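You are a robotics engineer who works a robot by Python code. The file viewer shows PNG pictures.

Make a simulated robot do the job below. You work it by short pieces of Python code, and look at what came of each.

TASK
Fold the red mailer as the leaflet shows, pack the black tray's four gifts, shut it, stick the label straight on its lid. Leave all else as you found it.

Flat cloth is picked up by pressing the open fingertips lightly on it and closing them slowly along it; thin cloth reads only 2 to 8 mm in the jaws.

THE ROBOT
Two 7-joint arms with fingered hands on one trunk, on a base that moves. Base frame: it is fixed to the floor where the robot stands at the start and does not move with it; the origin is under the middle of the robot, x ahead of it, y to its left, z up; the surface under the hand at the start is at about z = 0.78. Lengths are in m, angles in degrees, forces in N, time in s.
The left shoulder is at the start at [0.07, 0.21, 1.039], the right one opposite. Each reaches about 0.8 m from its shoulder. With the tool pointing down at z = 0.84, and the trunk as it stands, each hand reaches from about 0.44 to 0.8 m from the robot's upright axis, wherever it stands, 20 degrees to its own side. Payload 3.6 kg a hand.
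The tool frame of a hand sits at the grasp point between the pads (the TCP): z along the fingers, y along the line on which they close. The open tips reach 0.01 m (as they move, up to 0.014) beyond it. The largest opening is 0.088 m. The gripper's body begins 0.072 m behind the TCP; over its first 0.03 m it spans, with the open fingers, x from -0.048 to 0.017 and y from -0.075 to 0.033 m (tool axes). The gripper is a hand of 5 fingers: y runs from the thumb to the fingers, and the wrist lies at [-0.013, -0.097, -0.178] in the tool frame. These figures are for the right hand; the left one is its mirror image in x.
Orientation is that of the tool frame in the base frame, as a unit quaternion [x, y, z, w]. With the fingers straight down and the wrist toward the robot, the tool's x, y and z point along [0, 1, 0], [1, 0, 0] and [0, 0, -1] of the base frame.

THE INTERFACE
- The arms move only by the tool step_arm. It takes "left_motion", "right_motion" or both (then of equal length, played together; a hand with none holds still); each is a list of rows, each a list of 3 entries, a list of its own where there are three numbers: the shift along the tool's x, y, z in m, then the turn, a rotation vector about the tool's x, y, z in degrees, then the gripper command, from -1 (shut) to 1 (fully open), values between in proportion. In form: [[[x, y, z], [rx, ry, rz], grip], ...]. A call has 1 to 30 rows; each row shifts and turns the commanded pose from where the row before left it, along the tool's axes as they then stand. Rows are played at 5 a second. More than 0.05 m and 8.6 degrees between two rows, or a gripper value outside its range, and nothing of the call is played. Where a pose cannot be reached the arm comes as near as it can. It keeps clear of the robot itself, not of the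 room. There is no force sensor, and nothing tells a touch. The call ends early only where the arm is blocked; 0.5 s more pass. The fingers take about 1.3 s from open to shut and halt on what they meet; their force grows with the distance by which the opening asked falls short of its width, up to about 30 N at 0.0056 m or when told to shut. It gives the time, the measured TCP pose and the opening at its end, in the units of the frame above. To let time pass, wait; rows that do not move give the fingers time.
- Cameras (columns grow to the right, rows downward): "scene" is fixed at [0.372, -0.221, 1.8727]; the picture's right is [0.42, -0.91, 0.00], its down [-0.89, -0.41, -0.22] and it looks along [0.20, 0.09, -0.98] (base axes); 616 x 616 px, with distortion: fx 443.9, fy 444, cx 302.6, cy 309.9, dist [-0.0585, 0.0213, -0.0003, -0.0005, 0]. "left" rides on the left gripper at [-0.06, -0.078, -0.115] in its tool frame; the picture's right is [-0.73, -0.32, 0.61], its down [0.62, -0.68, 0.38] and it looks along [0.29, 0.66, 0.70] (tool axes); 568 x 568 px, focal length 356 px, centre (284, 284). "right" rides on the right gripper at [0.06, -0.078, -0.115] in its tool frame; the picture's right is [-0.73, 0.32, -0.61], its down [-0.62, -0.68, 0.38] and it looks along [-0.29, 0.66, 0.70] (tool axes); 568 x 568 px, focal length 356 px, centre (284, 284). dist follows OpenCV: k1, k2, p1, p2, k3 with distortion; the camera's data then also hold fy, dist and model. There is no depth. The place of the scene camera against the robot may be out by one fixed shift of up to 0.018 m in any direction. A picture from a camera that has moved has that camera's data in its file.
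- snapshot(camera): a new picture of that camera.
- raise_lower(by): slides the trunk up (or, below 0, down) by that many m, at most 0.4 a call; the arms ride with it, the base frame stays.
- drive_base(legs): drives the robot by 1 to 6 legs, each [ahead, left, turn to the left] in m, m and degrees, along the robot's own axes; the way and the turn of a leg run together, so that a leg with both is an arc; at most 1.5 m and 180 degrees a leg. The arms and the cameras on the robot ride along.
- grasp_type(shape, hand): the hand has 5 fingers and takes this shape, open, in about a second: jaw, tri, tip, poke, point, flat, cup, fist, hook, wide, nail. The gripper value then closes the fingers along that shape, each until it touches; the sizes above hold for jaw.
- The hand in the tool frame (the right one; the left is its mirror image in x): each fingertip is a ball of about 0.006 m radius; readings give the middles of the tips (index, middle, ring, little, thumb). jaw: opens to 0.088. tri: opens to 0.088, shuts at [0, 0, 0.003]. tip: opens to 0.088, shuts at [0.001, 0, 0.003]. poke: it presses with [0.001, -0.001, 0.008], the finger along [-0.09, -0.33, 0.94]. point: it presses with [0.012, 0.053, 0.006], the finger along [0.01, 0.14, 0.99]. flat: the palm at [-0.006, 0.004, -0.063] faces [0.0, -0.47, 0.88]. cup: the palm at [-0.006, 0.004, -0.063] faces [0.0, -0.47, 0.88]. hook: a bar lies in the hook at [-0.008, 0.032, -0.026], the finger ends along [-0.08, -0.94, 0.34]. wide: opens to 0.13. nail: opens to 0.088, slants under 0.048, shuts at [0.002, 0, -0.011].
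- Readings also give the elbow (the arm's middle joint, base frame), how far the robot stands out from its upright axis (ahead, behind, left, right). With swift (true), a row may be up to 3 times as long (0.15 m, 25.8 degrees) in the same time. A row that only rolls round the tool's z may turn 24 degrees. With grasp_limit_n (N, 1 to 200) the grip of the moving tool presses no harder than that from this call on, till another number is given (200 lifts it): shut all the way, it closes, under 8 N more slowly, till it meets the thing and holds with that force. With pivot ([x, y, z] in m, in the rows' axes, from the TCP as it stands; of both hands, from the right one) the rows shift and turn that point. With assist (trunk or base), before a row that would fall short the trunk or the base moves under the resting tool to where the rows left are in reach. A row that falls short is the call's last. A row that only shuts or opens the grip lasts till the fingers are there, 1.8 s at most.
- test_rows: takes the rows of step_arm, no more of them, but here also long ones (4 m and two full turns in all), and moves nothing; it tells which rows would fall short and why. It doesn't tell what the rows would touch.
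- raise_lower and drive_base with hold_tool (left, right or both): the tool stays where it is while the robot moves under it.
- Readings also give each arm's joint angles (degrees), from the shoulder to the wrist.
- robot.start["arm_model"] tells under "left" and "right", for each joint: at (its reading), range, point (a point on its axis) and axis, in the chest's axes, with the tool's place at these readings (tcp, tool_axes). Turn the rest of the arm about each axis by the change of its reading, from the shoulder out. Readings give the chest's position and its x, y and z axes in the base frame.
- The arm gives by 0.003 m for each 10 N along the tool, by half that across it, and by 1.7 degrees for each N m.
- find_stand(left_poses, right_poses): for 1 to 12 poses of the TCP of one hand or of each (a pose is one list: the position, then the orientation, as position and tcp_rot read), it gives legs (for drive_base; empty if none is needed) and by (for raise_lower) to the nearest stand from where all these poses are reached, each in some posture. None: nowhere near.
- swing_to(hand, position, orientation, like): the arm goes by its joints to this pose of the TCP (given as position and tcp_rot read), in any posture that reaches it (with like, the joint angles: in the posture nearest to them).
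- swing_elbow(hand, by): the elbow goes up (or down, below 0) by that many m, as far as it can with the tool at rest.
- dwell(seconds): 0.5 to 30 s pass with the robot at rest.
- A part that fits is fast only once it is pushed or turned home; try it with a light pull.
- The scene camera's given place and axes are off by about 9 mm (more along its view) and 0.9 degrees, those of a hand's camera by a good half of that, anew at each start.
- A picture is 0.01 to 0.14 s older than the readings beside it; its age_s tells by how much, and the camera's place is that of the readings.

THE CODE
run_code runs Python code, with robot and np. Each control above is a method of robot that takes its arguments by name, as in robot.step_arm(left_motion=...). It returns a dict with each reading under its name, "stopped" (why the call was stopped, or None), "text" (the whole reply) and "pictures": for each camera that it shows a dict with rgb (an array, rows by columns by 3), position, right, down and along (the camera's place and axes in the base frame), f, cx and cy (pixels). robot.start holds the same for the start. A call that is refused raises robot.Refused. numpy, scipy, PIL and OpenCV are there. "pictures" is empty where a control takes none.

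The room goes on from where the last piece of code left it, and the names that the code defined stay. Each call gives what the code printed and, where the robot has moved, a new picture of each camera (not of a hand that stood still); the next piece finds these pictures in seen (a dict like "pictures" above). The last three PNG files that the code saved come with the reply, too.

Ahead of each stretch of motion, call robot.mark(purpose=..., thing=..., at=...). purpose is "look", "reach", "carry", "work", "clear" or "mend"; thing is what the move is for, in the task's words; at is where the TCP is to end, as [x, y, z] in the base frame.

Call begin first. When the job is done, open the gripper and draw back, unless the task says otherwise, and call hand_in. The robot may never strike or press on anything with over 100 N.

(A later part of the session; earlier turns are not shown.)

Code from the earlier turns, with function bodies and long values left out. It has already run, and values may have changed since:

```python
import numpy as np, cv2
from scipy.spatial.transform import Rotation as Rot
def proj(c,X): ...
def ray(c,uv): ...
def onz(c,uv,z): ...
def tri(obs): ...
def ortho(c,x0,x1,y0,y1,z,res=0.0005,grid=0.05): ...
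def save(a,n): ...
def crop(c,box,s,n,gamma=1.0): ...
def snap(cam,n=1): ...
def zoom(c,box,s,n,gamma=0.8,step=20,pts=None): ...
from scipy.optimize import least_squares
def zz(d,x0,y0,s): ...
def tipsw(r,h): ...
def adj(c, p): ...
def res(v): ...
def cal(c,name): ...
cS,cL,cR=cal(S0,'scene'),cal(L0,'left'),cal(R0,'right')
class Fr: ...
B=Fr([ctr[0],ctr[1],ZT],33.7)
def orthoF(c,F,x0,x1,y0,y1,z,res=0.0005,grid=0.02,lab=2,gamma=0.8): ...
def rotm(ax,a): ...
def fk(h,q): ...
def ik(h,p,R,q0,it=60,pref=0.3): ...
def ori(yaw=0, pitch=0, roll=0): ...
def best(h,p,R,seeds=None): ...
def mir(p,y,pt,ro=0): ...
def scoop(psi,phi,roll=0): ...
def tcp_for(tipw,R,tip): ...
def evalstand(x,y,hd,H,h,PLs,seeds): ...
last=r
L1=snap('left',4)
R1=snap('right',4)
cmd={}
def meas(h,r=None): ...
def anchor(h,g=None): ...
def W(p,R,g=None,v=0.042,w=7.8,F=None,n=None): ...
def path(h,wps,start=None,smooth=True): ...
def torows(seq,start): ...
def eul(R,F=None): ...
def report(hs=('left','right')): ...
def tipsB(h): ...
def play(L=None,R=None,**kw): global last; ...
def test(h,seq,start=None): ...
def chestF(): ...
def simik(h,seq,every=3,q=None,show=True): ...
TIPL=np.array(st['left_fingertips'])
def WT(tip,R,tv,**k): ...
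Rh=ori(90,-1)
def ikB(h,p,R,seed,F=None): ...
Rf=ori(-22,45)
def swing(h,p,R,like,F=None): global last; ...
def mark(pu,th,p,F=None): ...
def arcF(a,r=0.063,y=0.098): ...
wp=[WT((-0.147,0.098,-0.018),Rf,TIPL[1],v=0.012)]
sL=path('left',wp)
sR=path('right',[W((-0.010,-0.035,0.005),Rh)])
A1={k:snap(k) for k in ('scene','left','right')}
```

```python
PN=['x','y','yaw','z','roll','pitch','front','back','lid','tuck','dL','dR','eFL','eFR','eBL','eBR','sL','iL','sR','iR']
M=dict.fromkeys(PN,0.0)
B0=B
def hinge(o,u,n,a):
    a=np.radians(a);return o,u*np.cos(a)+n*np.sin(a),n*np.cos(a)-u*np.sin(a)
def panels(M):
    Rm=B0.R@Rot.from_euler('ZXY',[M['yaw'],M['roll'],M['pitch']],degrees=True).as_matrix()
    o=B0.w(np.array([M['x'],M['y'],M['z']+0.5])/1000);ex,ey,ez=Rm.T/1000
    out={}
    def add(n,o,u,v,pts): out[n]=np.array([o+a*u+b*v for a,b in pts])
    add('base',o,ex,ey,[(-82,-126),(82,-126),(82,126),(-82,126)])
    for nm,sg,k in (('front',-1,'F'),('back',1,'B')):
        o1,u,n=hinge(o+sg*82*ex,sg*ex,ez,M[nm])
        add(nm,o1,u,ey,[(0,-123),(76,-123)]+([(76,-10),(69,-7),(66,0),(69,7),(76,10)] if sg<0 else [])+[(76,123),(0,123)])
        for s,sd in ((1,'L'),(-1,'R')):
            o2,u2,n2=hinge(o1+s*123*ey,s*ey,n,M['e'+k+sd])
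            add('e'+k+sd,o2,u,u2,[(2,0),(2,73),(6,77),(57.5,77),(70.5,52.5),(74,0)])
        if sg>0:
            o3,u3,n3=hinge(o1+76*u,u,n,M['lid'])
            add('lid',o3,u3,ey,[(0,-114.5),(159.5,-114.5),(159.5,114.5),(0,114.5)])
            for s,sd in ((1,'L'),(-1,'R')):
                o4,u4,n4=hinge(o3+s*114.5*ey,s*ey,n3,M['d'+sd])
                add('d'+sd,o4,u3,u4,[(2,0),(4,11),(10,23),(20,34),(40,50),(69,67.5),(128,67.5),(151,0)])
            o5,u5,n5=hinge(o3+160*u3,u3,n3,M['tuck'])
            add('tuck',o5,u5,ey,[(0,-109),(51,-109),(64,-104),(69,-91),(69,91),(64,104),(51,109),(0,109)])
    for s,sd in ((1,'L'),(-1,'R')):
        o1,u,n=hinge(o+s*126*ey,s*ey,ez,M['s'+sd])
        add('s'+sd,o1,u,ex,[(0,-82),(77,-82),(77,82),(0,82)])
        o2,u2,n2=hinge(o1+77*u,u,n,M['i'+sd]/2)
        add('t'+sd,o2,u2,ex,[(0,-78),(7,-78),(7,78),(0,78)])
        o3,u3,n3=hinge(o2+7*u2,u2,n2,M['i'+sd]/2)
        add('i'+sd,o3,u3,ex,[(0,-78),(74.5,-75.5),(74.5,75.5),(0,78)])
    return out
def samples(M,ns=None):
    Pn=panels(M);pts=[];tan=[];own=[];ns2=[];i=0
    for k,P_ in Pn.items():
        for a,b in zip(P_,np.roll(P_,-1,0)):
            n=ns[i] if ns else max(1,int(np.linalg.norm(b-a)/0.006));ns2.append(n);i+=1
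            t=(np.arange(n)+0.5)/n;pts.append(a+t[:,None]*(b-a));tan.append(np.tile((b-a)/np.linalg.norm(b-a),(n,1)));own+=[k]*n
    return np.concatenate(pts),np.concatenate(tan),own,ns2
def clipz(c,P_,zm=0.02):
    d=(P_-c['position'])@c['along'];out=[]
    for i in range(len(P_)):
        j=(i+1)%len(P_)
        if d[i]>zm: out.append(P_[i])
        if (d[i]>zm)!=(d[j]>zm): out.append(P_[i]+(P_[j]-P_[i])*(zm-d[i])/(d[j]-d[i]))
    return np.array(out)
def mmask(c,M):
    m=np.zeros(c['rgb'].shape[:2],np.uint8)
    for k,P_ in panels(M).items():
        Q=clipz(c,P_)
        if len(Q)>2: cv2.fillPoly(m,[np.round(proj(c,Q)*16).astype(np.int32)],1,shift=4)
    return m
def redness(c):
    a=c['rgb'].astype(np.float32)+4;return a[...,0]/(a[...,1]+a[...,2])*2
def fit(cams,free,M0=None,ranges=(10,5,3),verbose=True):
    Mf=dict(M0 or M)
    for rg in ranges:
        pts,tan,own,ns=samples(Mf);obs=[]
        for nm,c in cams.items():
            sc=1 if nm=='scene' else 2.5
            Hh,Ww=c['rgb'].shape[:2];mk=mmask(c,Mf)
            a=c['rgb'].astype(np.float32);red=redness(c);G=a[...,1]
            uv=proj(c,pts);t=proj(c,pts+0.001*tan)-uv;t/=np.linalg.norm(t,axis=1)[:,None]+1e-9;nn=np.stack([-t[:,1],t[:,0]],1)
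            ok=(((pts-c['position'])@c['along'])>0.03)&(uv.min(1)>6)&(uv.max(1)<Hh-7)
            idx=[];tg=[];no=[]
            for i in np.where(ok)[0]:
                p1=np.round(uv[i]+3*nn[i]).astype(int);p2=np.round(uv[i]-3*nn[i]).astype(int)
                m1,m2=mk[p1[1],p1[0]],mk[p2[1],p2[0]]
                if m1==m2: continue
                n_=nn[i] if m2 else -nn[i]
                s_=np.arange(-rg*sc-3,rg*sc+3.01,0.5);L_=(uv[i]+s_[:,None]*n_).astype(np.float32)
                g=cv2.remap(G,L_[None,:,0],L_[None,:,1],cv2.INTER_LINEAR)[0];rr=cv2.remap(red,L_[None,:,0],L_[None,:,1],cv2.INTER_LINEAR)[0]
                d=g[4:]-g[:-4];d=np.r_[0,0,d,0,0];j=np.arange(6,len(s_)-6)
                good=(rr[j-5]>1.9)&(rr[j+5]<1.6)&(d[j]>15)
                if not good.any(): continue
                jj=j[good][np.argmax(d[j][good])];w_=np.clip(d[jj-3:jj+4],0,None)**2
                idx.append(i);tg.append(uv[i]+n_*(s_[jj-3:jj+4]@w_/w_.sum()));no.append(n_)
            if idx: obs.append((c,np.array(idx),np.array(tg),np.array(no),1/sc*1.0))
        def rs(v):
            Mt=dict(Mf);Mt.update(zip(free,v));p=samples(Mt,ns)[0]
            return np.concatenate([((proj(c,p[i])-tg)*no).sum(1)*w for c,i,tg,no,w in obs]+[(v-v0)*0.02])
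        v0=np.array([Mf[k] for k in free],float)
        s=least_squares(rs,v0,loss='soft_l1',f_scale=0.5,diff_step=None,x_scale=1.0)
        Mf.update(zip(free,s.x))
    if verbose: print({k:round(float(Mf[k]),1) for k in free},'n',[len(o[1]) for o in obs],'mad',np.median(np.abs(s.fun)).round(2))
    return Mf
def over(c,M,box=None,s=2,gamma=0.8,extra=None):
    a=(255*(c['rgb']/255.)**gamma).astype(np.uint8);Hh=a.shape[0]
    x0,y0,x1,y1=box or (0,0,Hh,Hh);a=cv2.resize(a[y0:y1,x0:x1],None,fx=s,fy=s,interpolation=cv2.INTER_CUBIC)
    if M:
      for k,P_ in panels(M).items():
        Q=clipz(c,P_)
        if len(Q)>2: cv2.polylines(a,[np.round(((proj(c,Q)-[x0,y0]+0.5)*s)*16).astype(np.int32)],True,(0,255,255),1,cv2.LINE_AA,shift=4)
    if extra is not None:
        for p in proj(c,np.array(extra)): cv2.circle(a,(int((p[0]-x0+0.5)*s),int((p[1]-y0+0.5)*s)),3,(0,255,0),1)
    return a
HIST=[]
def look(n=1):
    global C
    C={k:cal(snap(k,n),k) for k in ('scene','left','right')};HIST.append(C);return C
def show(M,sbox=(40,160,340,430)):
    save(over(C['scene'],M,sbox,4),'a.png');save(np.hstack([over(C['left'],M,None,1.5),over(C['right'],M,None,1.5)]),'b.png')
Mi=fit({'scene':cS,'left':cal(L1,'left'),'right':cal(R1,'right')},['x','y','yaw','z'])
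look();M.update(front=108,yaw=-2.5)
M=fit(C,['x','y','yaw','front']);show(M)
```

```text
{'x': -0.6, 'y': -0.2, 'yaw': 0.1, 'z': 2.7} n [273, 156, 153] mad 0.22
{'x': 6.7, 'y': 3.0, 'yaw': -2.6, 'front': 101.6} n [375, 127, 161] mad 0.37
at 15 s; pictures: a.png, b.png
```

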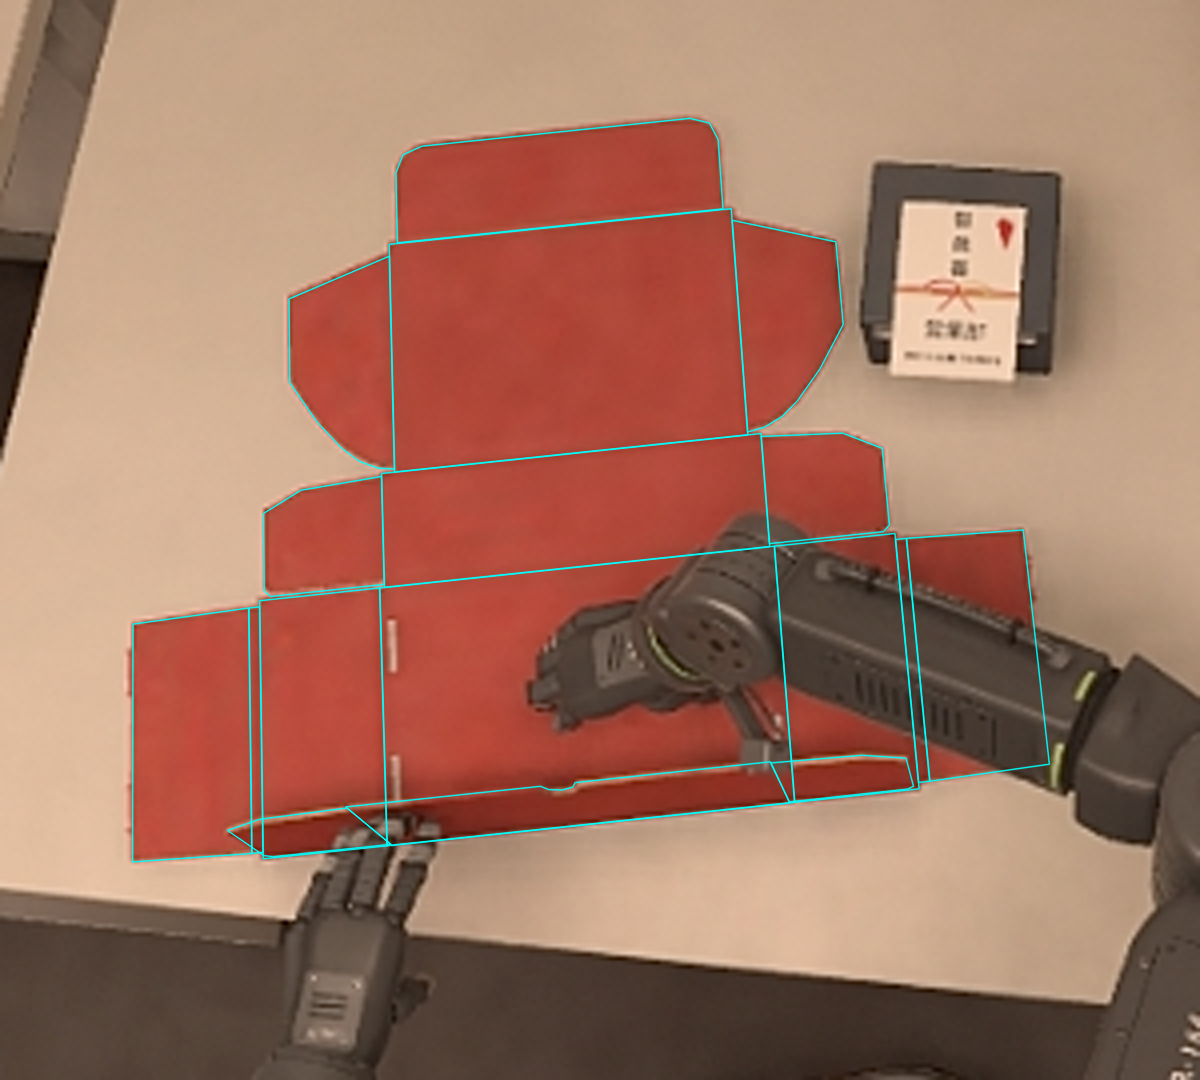

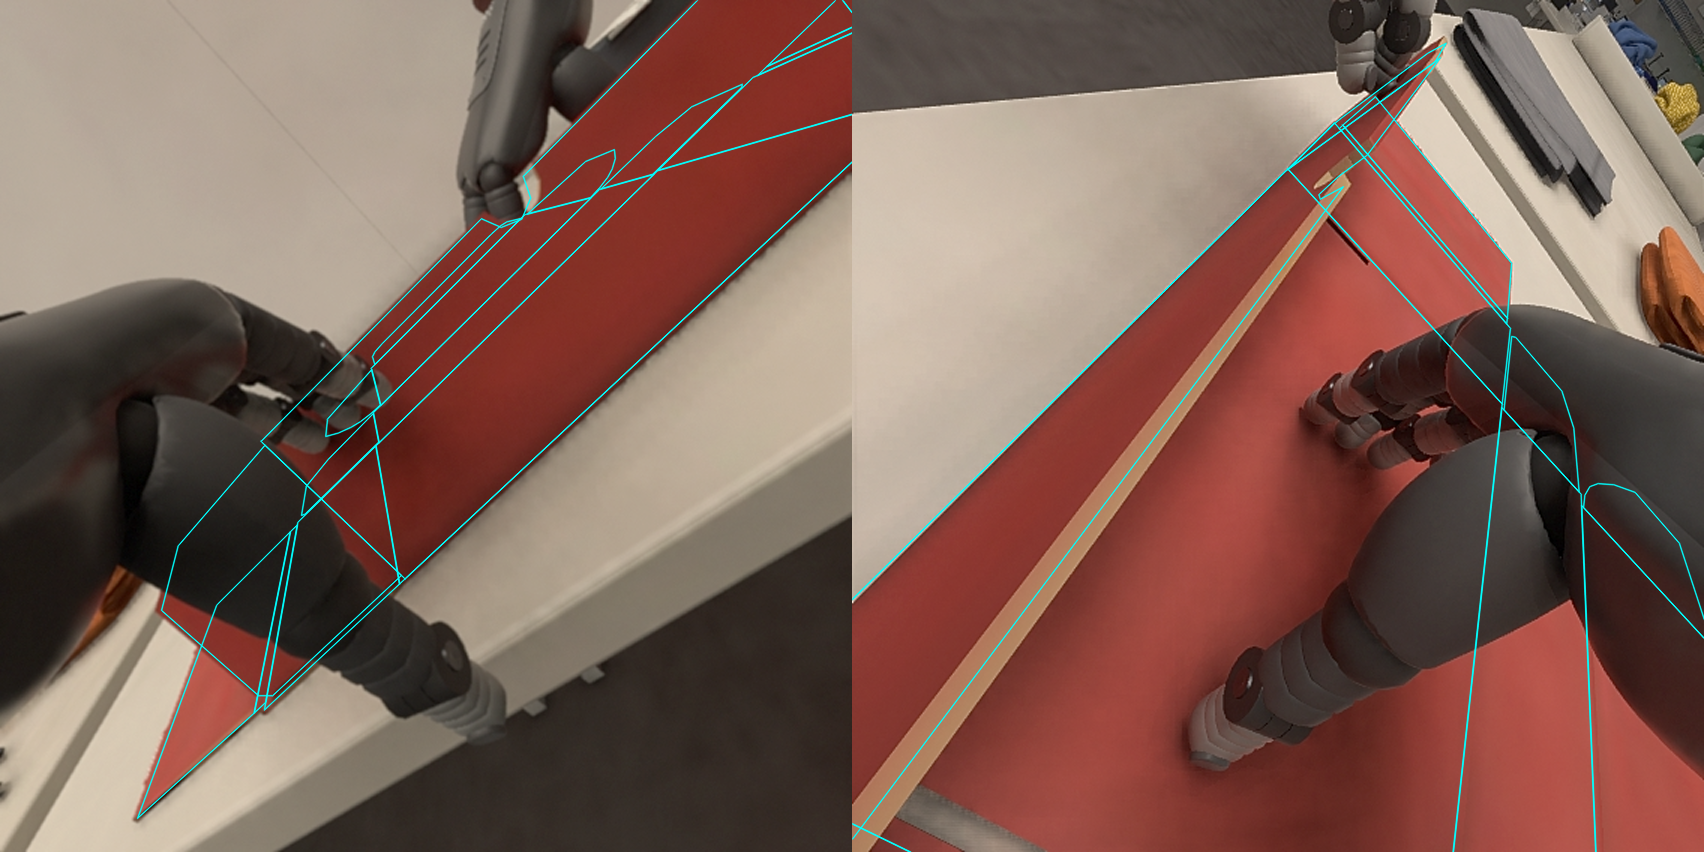

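```python
sL=path('left',[WT((-0.098,0.100,0.060),ori(-16,27),TIPL[1],v=0.012)])
mark('clear','red mailer front wall',B.l(sL[-1][0]))
play(sL);report()
look();M['front']=85
M=fit(C,['x','y','yaw','front'],ranges=(14,8,4,3));show(M)
```

```text
t 16.2 rows 3
left tcp [-146.2  104.5   40. ] ypr [-15.8  26.9  -0.2] err [-1.8  0.2  0.7] aerr [-0.1  0.2  0.2] open 0.0879 q [ 23  57 -87 142 -38 -70  85]
left tcp [-146.2  104.5   40. ] ypr [-15.8  26.9  -0.2] err [-1.8  0.2  0.7] aerr [-0.1  0.2  0.2] open 0.0879 q [ 23  57 -87 142 -38 -70  85]
right tcp [ -6.4 -33.3   9.9] ypr [89.7  0.1 -0.4] err [3.6 1.7 4.9] aerr [ 1.1 -0.4 -0.3] open 0.0879 q [ 61  34 -84  91  90 -49 -42]
{'x': 6.3, 'y': 3.0, 'yaw': -2.7, 'front': 75.2} n [331, 164, 66] mad 0.46
at 16 s; pictures: scene, left, a.png, b.png
```

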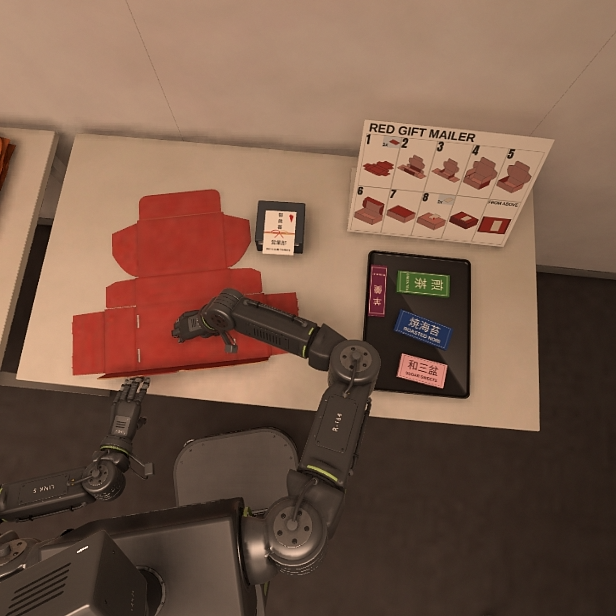

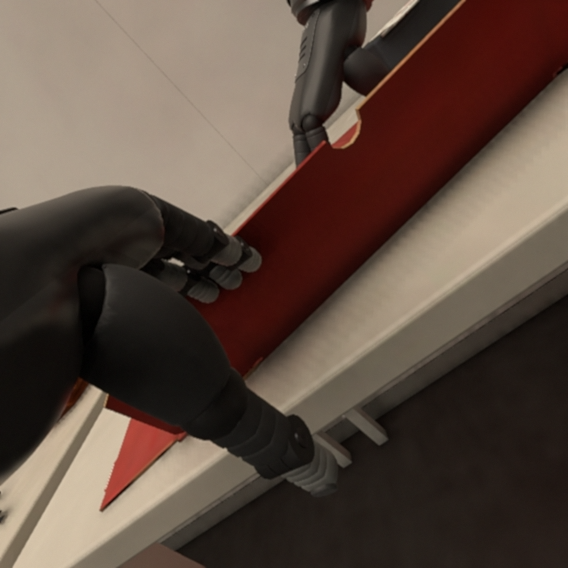

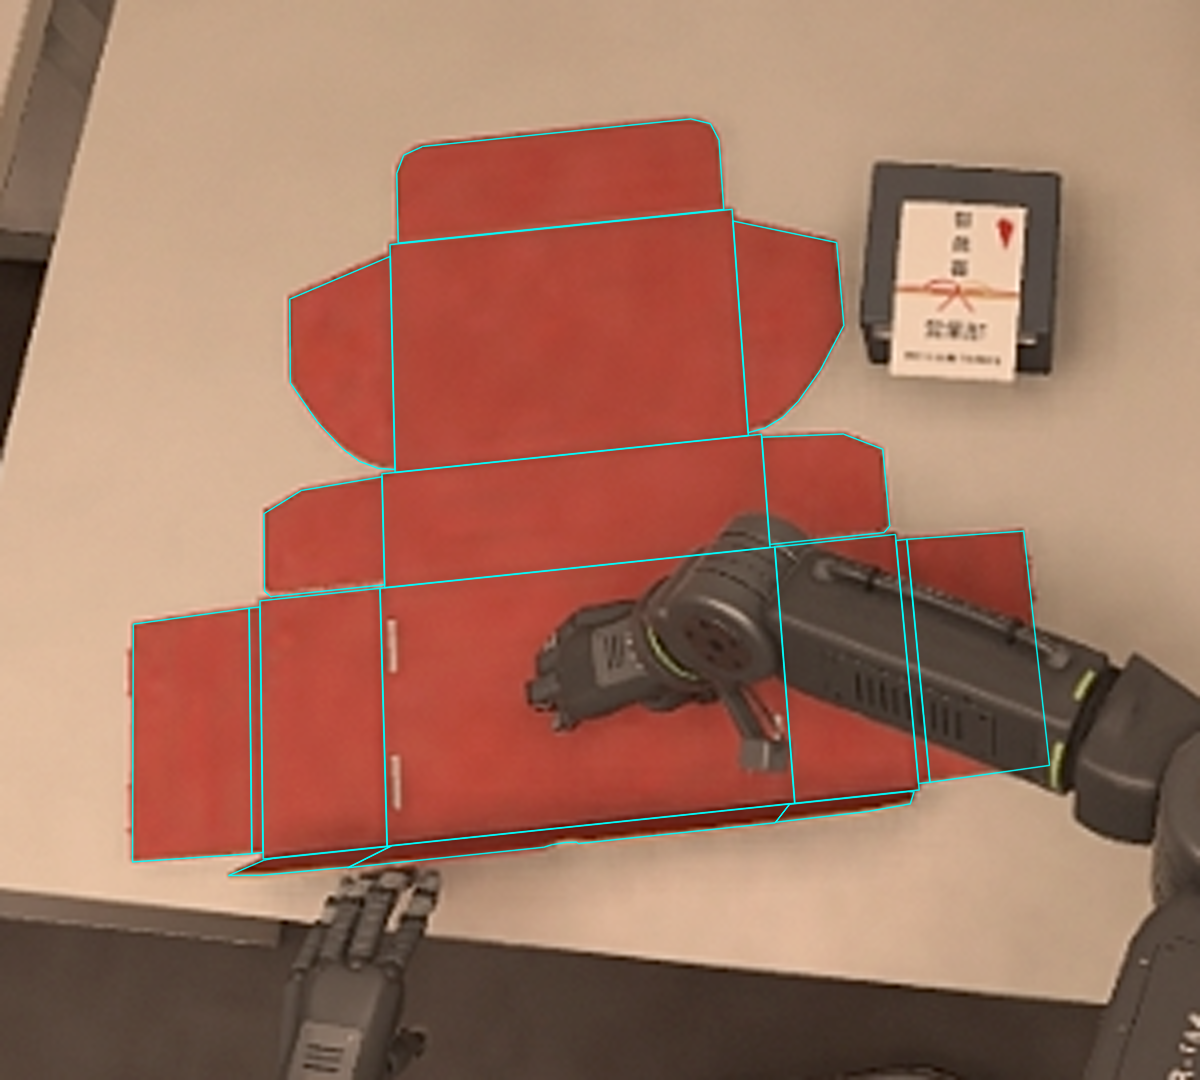

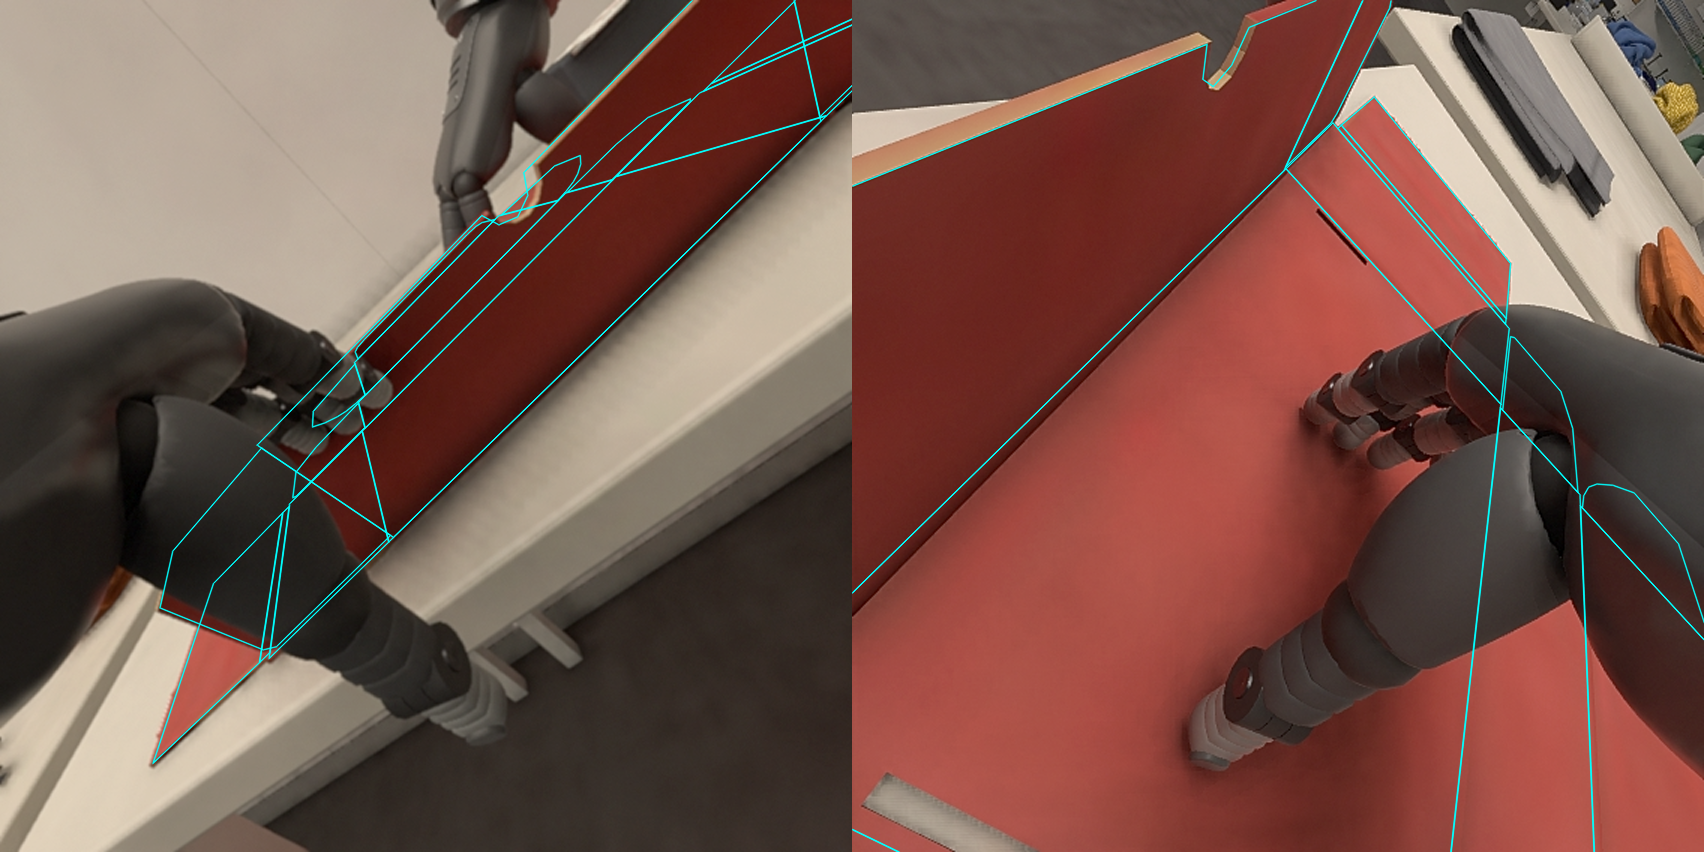

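```python
def updB():
    global B
    B=Fr(B0.w([M['x']/1000,M['y']/1000,0]),B0.yaw+M['yaw'])
updB()
def wallF(th,r,y,off=0.007):
    a=np.radians(th);return (-0.082-r*np.cos(a)-off*np.sin(a),y,0.001+r*np.sin(a)-off*np.cos(a))
wp=[WT(wallF(76,0.063,0.055,0.011),ori(-12,27),TIPL[1],v=0.03)]+[WT(wallF(a,0.064,0.04),ori(-10,26),TIPL[1],v=0.013) for a in (92,106,118)]
sL=path('left',wp);simik('left',sL,3)
pR=B.l(cmd['right'][0]);pR[2]=0.003
sR=path('right',[W(pR,B.R.T@B0.R@ori(90,-2.5),n=2)])
mark('work','red mailer front wall',B.l(sL[-1][0]))
play(sL,sR);print(tipsB('left'),tipsB('right'))
look();M['front']=117
M=fit(C,['x','y','yaw','front'],ranges=(10,6,3));show(M)
```

```text
0 [ 15.  48. -80. 139. -38. -73.  77.] e0.0 a0.0 m4 elb [-374.  397.  162.] wr [-317.  110.  153.]
3 [  3.  35. -62. 136. -34. -70.  61.] e0.0 a0.0 m7 elb [-407.  343.  115.] wr [-290.   80.  163.]
5 [  3.  33. -56. 133. -30. -66.  57.] e0.0 a0.0 m11 elb [-406.  332.  109.] wr [-265.   81.  158.]
min margin 4.5 bad 0
t 18.0 rows 6
left tcp [-108.9   39.3   39.8] ypr [-9.8 25.9  0.1] err [-3.8 -0.2 -1.1] aerr [0.1 0.1 0.2] open 0.0873 q [ 12  37 -67 133 -30 -72  66]
right tcp [-11.3 -38.5  11.1] ypr [92.4 -0.6 -0.5] err [3.2 0.2 8.1] aerr [ 1.9 -0.4 -0.3] open 0.0879 q [ 62  34 -85  91  89 -50 -41]
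[[ -65.5   26.6   59.7]
 [ -61.6   40.5   58.7]
 [ -60.2   54.1   62.6]
 [ -66.9   68.6   74.8]
 [-153.5   46.8   16.9]] [[-17.8   9.8   7.4]
 [ -4.1  11.6   6.7]
 [  9.8  12.3  11. ]
 [ 22.1  10.7  27.6]
 [ -9.7 -88.5  11. ]]
{'x': 7.2, 'y': 3.2, 'yaw': -2.7, 'front': 116.8} n [361, 146, 142] mad 0.44
at 18 s; pictures: scene, left, a.png, b.png
```

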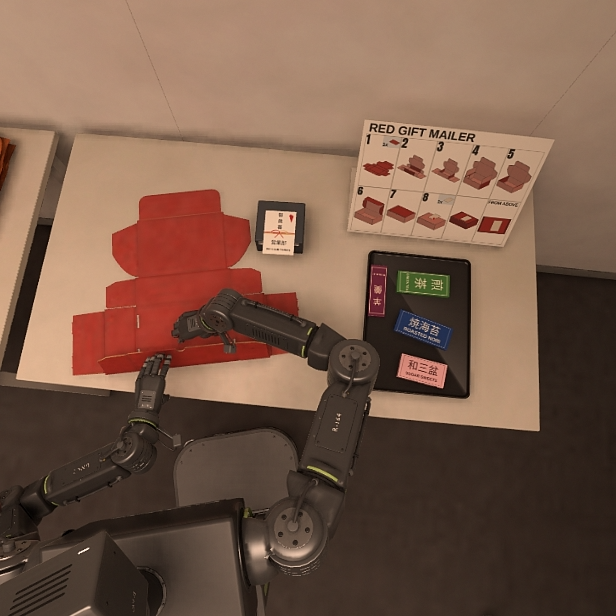

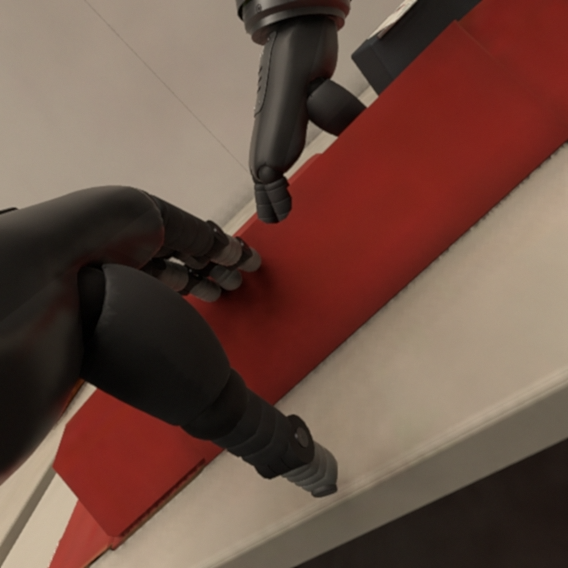

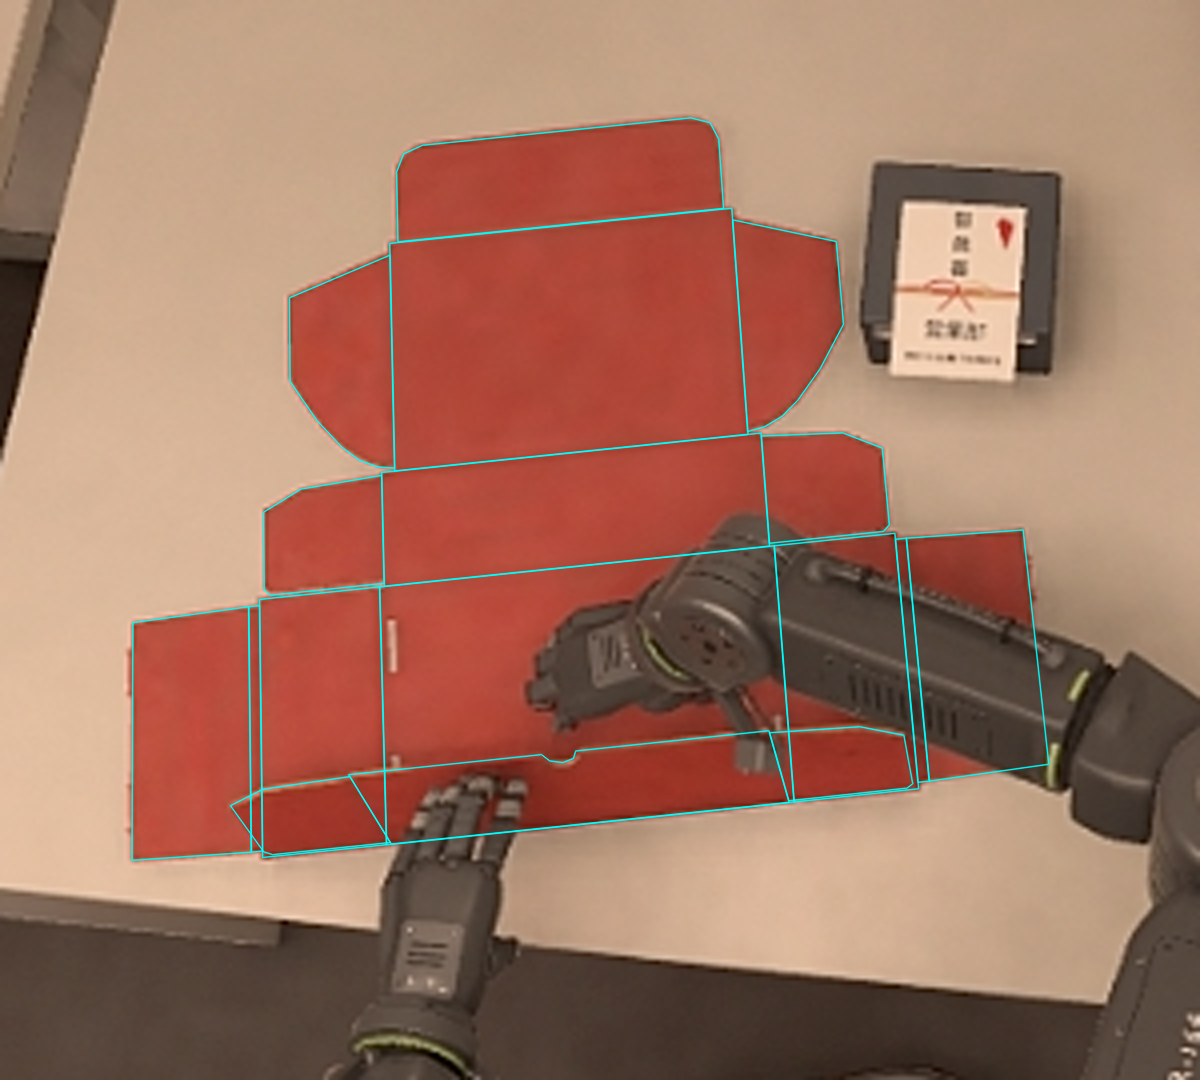

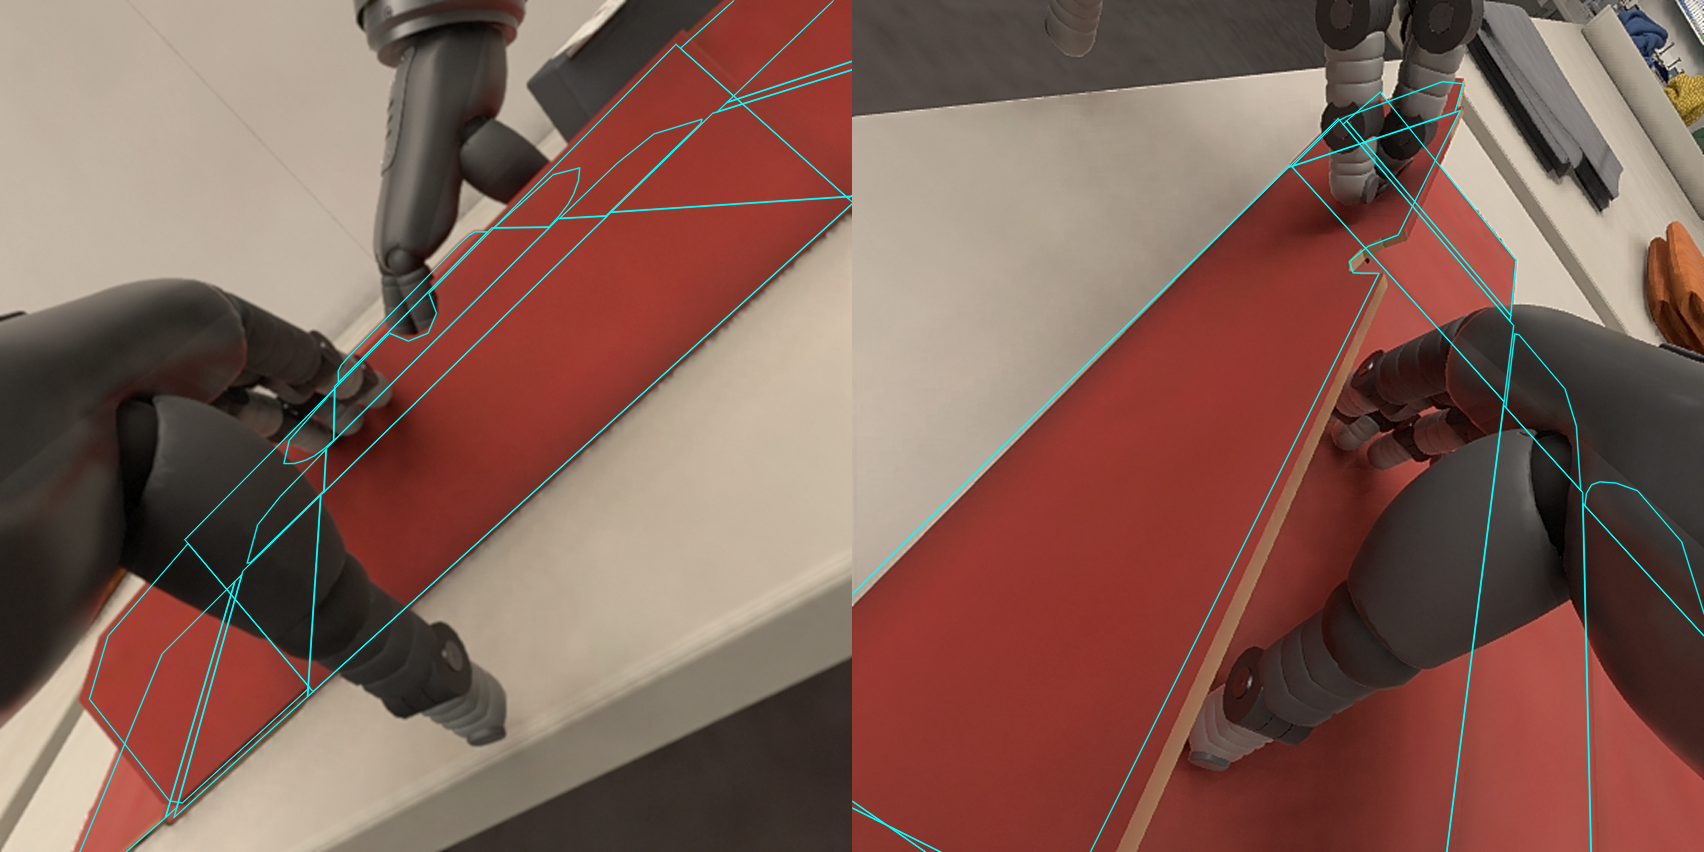

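```python
c=snap('right',6)
zoom(c,(290,40,420,160),8,'a.png',gamma=0.5,step=0)
zoom(c,(205,430,305,530),8,'b.png',gamma=0.5,step=0)
zoom(A1['right'],(300,0,420,80),8,'c.png',gamma=0.5,step=0)
```

```text
at 18 s; pictures: a.png, b.png, c.png
```

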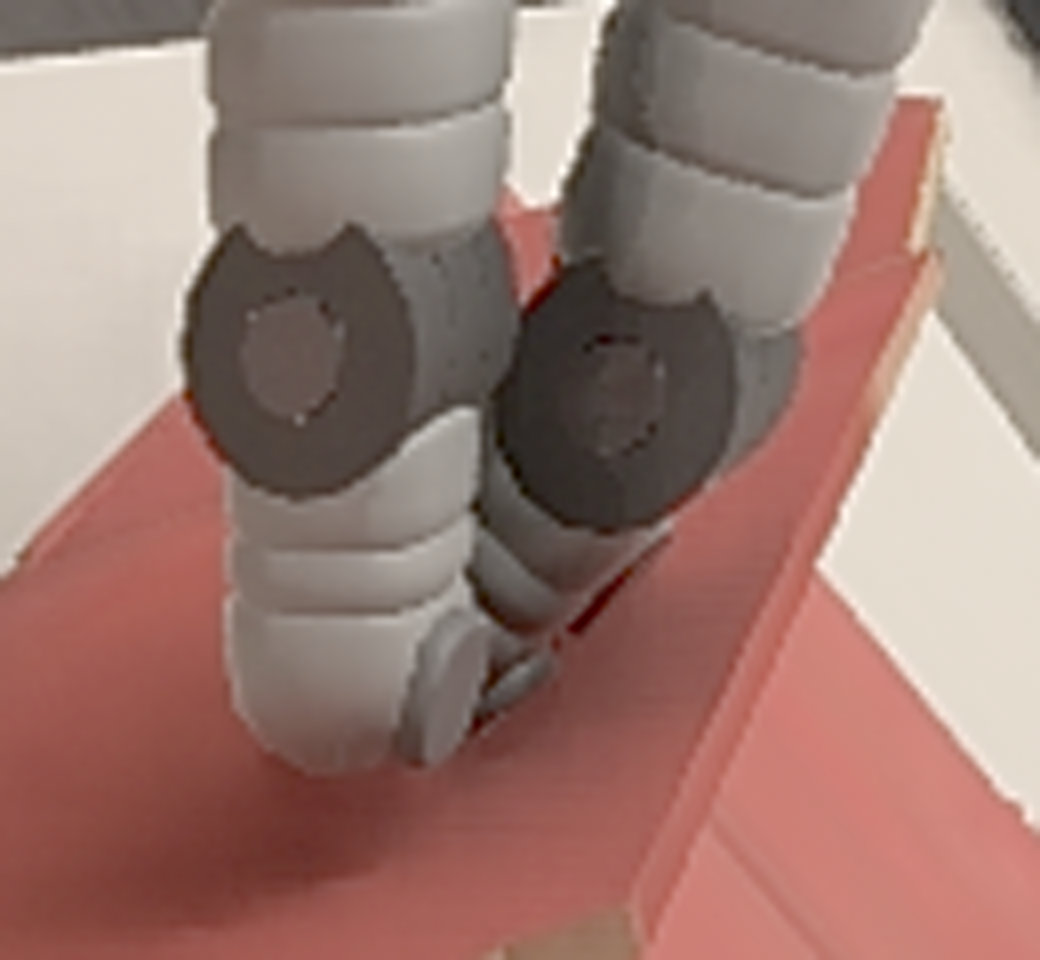

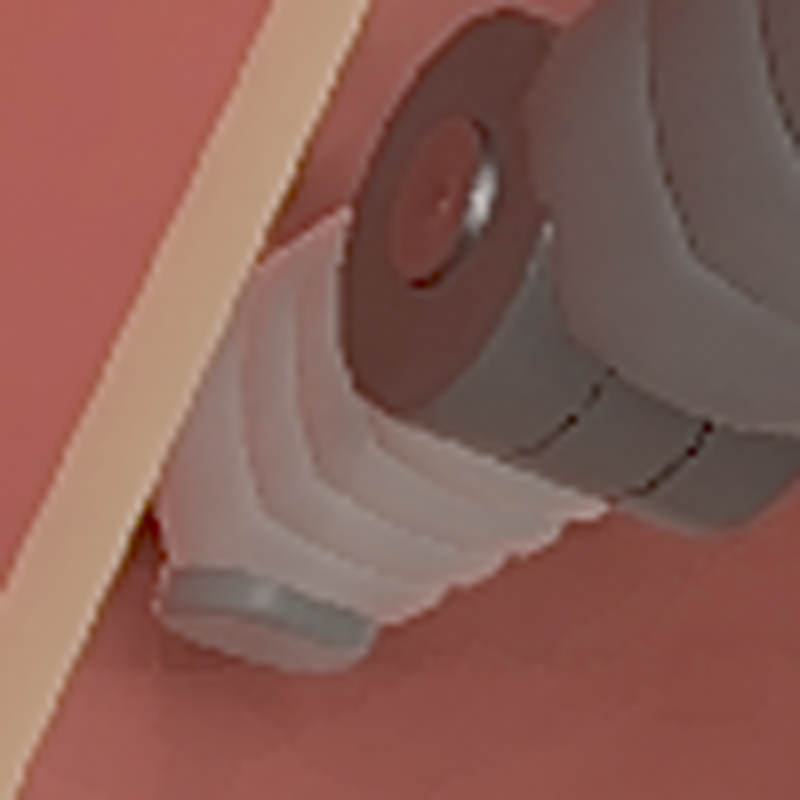

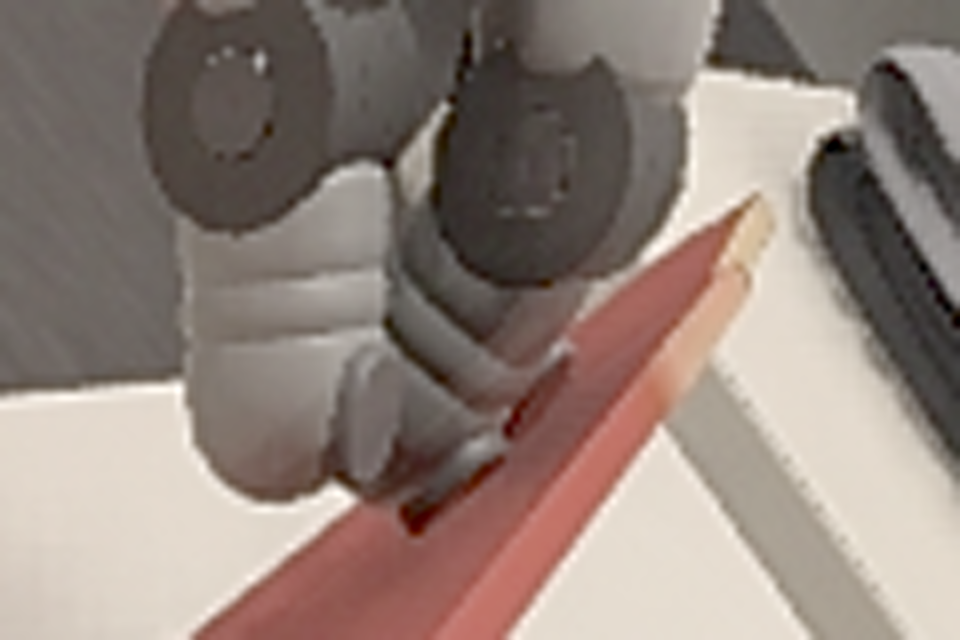

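```python
updB()
B1=Fr(B0.w([-0.015,0.005,0]),B0.yaw+7)
TP=np.array([-0.012,0.053,0.0])  # left index tip in 'point'
qL=[30,40,-70,70,80,-50,-70]
def oriW(yaw,pitch,lean):  # lean: whole hand turned about the box y axis, top toward the robot
    return Rot.from_euler('y',-lean,degrees=True).as_matrix()@ori(yaw,pitch)
for nm,tip,R in [('wait',(0.140,0.24,0.045),oriW(-85,38,0)),('in',(0.135,0.105,0.042),oriW(-85,38,0)),('in80',(0.135,0.105,0.042),oriW(-78,38,0)),('mid',(0.09,0.105,0.064),oriW(-90,33,10)),('end',(0.058,0.105,0.061),oriW(-93,30,28))]:
    print(nm,ikB('left',np.array(tip)-R@TP,R,qL,B1))
qq=np.array(last['right_joint angles'])
for nm,p,R,F in [('above',(-0.082,0.1,0.1),ori(0,0),B),('pinch',(-0.082,0.1,0.04),ori(0,0),B),('tilt',(-0.082,0.085,0.105),ori(0,0,12),B1),('hold',(-0.02,0,0.008),ori(15,0),B1)]:
    print(nm,ikB('right',p,R,qq,F))
```

```text
wait (array([  58.4819,   31.4123,  -74.0666,   10.0915,  157.4816,  -81.    , -119.5044]), np.float64(18.6), np.float64(13.4), 0, array([-198.,  331.,  241.]))
in (array([  48.8218,   23.8606,  -41.0999,   29.1978,  125.839 ,  -77.6963, -107.0774]), np.float64(0.0), np.float64(0.0), 3, array([-205.,  301.,  205.]))
in80 (array([ 37.7733,  28.0622, -31.4357,  48.4346, 119.525 , -67.2433, -97.3983]), np.float64(0.0), np.float64(0.0), 14, array([-247.,  323.,  174.]))
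mid (array([  38.2913,   36.9591,  -40.4348,   63.5834,  121.9393,  -67.1085, -100.4859]), np.float64(0.0), np.float64(0.0), 14, array([-263.,  361.,  191.]))
end (array([  27.1272,   42.1965,  -33.4712,   82.3309,  114.4635,  -57.9947, -108.663 ]), np.float64(0.0), np.float64(0.0), 23, array([-310.,  383.,  177.]))
above (array([ 106.576 ,  -10.2011, -121.5183,  105.045 ,   63.1272,  -71.9918,  127.8334]), np.float64(0.0), np.float64(0.0), 9, array([-123., -144.,  448.]))
pinch (array([  94.1915,  -10.0151, -123.6268,  100.1109,   53.0116,  -74.7494,  127.8642]), np.float64(0.0), np.float64(0.0), 6, array([-114., -145.,  384.]))
tilt (array([  99.0155,    6.7318, -117.8453,  123.8479,   41.5683,  -71.8207,  130.4482]), np.float64(0.0), np.float64(0.0), 9, array([-102., -232.,  413.]))
hold (array([ 60.609 ,  27.7009, -94.4088, 110.7305,  23.6975, -69.197 ,  73.1291]), np.float64(0.0), np.float64(0.0), 12, array([-155., -342.,  236.]))
at 18 s; pictures: none, as the robot has not moved
```

```python
sL=path('left',[WT((-0.100,0.075,0.062),ori(-22,24),TIPL[1],v=0.025),WT((-0.108,0.15,0.064),ori(-48,20),TIPL[1]),WT((-0.10,0.245,0.08),ori(-62,18),TIPL[1]),WT((0.02,0.29,0.115),ori(-64,28),TIPL[1])])
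pR=B.l(meas('right')[0])
sR=path('right',[W(pR+[0,0,0.03],ori(88,0),v=0.02),W((-0.02,-0.02,0.095),ori(55,0),g=0.8),W((-0.082,0.04,0.10),ori(0,0),g=0.2)])
print(len(sL),len(sR));simik('left',sL,3);simik('right',sR,3);test('left',sL);test('right',sR)
for p,R,g in sR: print((B.l(p+np.array([[0.005,0.006+0.043*(g+1)/2,0.003],[0,-0.007-0.043*(g+1)/2,0.003]])@R.T)*1000).round().ravel())
```

```text
13 14
0 [ 13.  45. -68. 137. -27. -67.  68.] e0.0 a0.0 m7 elb [-376.  383.  150.] wr [-280.  107.  161.]
3 [ 17.  68. -69. 141. -19. -42.  70.] e0.0 a0.0 m2 elb [-395.  459.  248.] wr [-282.  200.  172.]
6 [  78.   86. -123.  130.   35.   -1.   23.] e0.0 a0.0 m14 elb [-403.  488.  353.] wr [-233.  318.  185.]
9 [  88.   90. -121.  108.  -27.   37.   81.] e0.0 a0.0 m25 elb [-420.  489.  362.] wr [-178.  437.  206.]
12 [  77.   72. -106.   78.   -9.   54.   72.] e0.0 a0.0 m27 elb [-328.  470.  343.] wr [-70. 485. 205.]
min margin 0.0 bad 0
0 [ 63.  34. -85.  92.  88. -51. -37.] e0.0 a0.0 m30 elb [-158. -373.  258.] wr [  -0. -132.  203.]
3 [ 67.  38. -84. 104.  74. -49.  -6.] e0.0 a0.0 m31 elb [-159. -390.  279.] wr [ -29. -129.  250.]
6 [ 68.  36. -85. 113.  52. -58.  34.] e0.0 a0.0 m23 elb [-153. -382.  283.] wr [ -72. -101.  274.]
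9 [ 77.  29. -96. 118.  39. -71.  72.] e0.0 a0.0 m10 elb [-128. -346.  310.] wr [-118.  -56.  277.]
12 [ 101.    8. -120.  118.   49.  -74.  118.] e0.0 a0.0 m7 elb [-103. -242.  423.] wr [-164.    5.  278.]
13 [ 107.    0. -123.  116.   57.  -74.  130.] e0.0 a0.0 m7 elb [-111. -199.  451.] wr [-179.   27.  278.]
min margin 6.8 bad 0
left every row is in reach
left fingertips at the last pose, as now bent (base frame): [[0.288, 0.35, 0.898], [0.297, 0.361, 0.898], [0.302, 0.373, 0.9], [0.302, 0.39, 0.913], [0.217, 0.402, 0.853]]
right every row is in reach
right fingertips at the last pose, as now bent (base frame): [[0.377, 0.126, 0.881], [0.386, 0.114, 0.879], [0.393, 0.102, 0.883], [0.398, 0.09, 0.899], [0.295, 0.07, 0.882]]
[-19.   9.  19. -13. -90.  21.]
[-16.  10.  38. -14. -89.  38.]
[-10.  12.  53. -20. -85.  53.]
[ -5.  14.  69. -27. -79.  69.]
[ -2.  16.  82. -35. -71.  82.]
[  1.  19.  90. -42. -62.  90.]
[  2.  20.  93. -50. -53.  93.]
[  0.  21.  94. -57. -42.  94.]
[ -3.  23.  95. -66. -30.  95.]
[ -9.  26.  96. -75. -17.  96.]
[-17.  30.  96. -84.  -3.  96.]
[-26.  34.  97. -94.  11.  97.]
[ -37.   39.   97. -104.   25.   97.]
[ -50.   45.   97. -115.   40.   97.]
at 18 s; pictures: scene
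```

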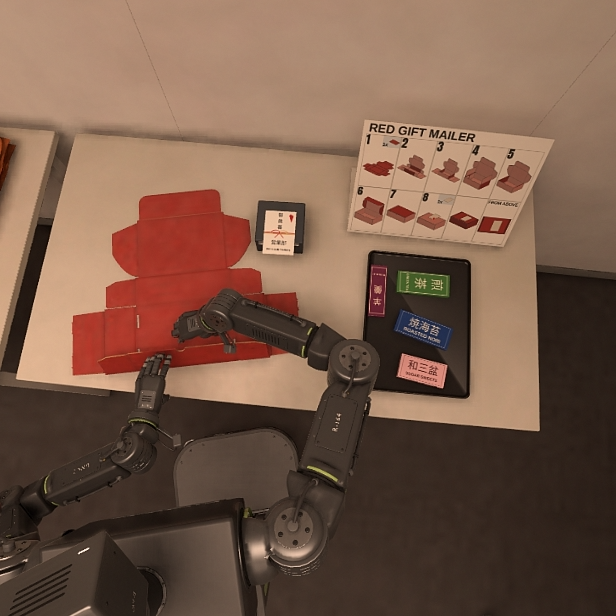

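```python
sL=path('left',[WT((-0.098,0.075,0.060),ori(-24,19),TIPL[1],v=0.025),WT((-0.104,0.15,0.052),ori(-46,4),TIPL[1]),WT((-0.088,0.245,0.07),ori(-60,0),TIPL[1]),WT((0.05,0.285,0.105),ori(-64,18),TIPL[1])])
sR=[tuple(cmd['right'])]*2+sR
simik('left',sL,2);test('left',sL)
for p,R,g in sL: print((B.l(p+TIPL[[0,4]]@R.T)*1000).round().ravel())
```

```text
0 [ 14.  45. -67. 137. -24. -68.  66.] e0.0 a0.0 m6 elb [-373.  382.  151.] wr [-275.  107.  167.]
2 [ 17.  59. -68. 142. -11. -56.  63.] e0.0 a0.0 m1 elb [-379.  435.  209.] wr [-276.  162.  184.]
4 [ 28.  72. -70. 141.  12. -43.  50.] e0.0 a0.0 m2 elb [-380.  467.  274.] wr [-249.  215.  204.]
6 [ 41.  80. -75. 135.  50. -33.  15.] e0.0 a0.0 m9 elb [-387.  482.  322.] wr [-210.  272.  222.]
8 [ 48.  87. -75. 124.  92. -34. -32.] e0.0 a0.0 m19 elb [-408.  488.  353.] wr [-178.  347.  242.]
10 [ 49.  86. -72. 109. 118. -42. -62.] e0.0 a0.0 m34 elb [-402.  487.  352.] wr [-139.  412.  247.]
12 [ 49.  74. -65.  89. 131. -52. -77.] e0.0 a0.0 m28 elb [-357.  475.  317.] wr [-76. 453. 238.]
13 [ 50.  65. -60.  75. 132. -59. -81.] e0.0 a0.0 m21 elb [-318.  455.  291.] wr [-32. 463. 231.]
min margin 1.3 bad 0
left every row is in reach
left fingertips at the last pose, as now bent (base frame): [[0.316, 0.361, 0.888], [0.325, 0.372, 0.888], [0.331, 0.384, 0.891], [0.333, 0.399, 0.905], [0.239, 0.417, 0.859]]
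[ -81.   38.   61. -168.   66.   22.]
[ -95.   51.   61. -181.   87.   25.]
[-106.   64.   60. -190.  108.   29.]
[-112.   79.   58. -193.  132.   33.]
[-114.   98.   56. -191.  160.   38.]
[-115.  121.   54. -186.  190.   42.]
[-115.  145.   53. -179.  221.   47.]
[-113.  177.   58. -172.  258.   54.]
[-108.  213.   65. -160.  298.   64.]
[ -99.  242.   72. -144.  331.   72.]
[ -78.  262.   81. -121.  352.   73.]
[-47. 275.  90. -89. 364.  75.]
[ -8. 281.  98. -48. 369.  75.]
[ 37. 280. 105.  -0. 368.  75.]
at 18 s; pictures: scene
```

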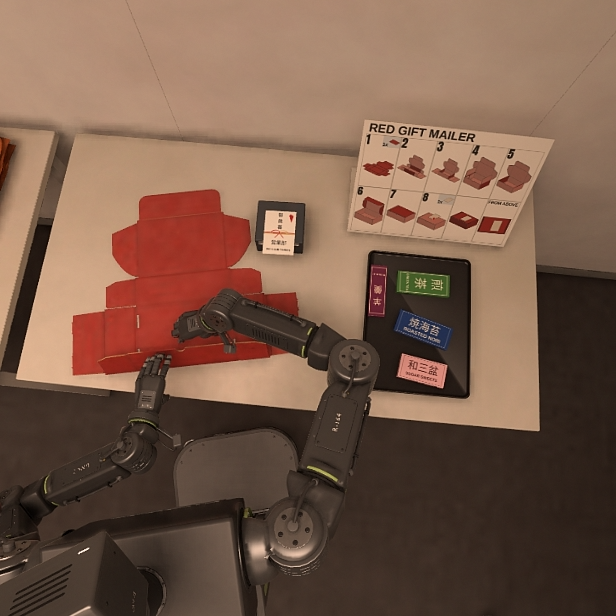

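```python
sL=path('left',[WT((-0.100,0.075,0.056),ori(-24,20),TIPL[1],v=0.025),WT((-0.114,0.16,0.046),ori(-47,6),TIPL[1]),WT((-0.10,0.25,0.066),ori(-60,0),TIPL[1]),WT((0.05,0.285,0.105),ori(-64,18),TIPL[1])])
r=test('left',sL)
if 'every row' in r['text']:
    mark('reach','red mailer front wall',(-0.082,0.04,0.04))
    play(sL,sR)
    last=robot.grasp_type(shape='point',hand='left');print(last['left_fingertips'],last['left_opening'])
    look();M['front']=90
    M=fit(C,['x','y','yaw','front'],ranges=(10,6,3));show(M)
```

```text
left every row is in reach
left fingertips at the last pose, as now bent (base frame): [[0.316, 0.361, 0.888], [0.325, 0.372, 0.888], [0.331, 0.384, 0.89], [0.333, 0.399, 0.905], [0.24, 0.417, 0.859]]
t 22.6 rows 16
left tcp [ 20.8 321.2  92.3] ypr [-64.2  17.8  -0.3] err [-0.2 -3.6  0.5] aerr [ 0.1  0.4 -0.2] open 0.0873 q [ 52  66 -64  78 133 -57 -81]
right tcp [-81.2  39.5 100.4] ypr [ 0.4 -0.1 -0.2] err [ 0.8 -0.5  0.4] aerr [-0.2  0.1  0.4] open 0.0528 q [ 100    5 -118  118   53  -81  126]
[[-0.0123, 0.0541, 0.0006], [0.0083, -0.0071, -0.0439], [0.021, -0.0087, -0.0484], [0.0322, -0.0093, -0.0518], [-0.0156, 0.0276, -0.0236]] 0.0
{'x': 25.5, 'y': 8.7, 'yaw': -6.3, 'front': 56.2} n [276, 217, 166] mad 0.28
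at 24 s; pictures: scene, right, left, a.png, b.png
```

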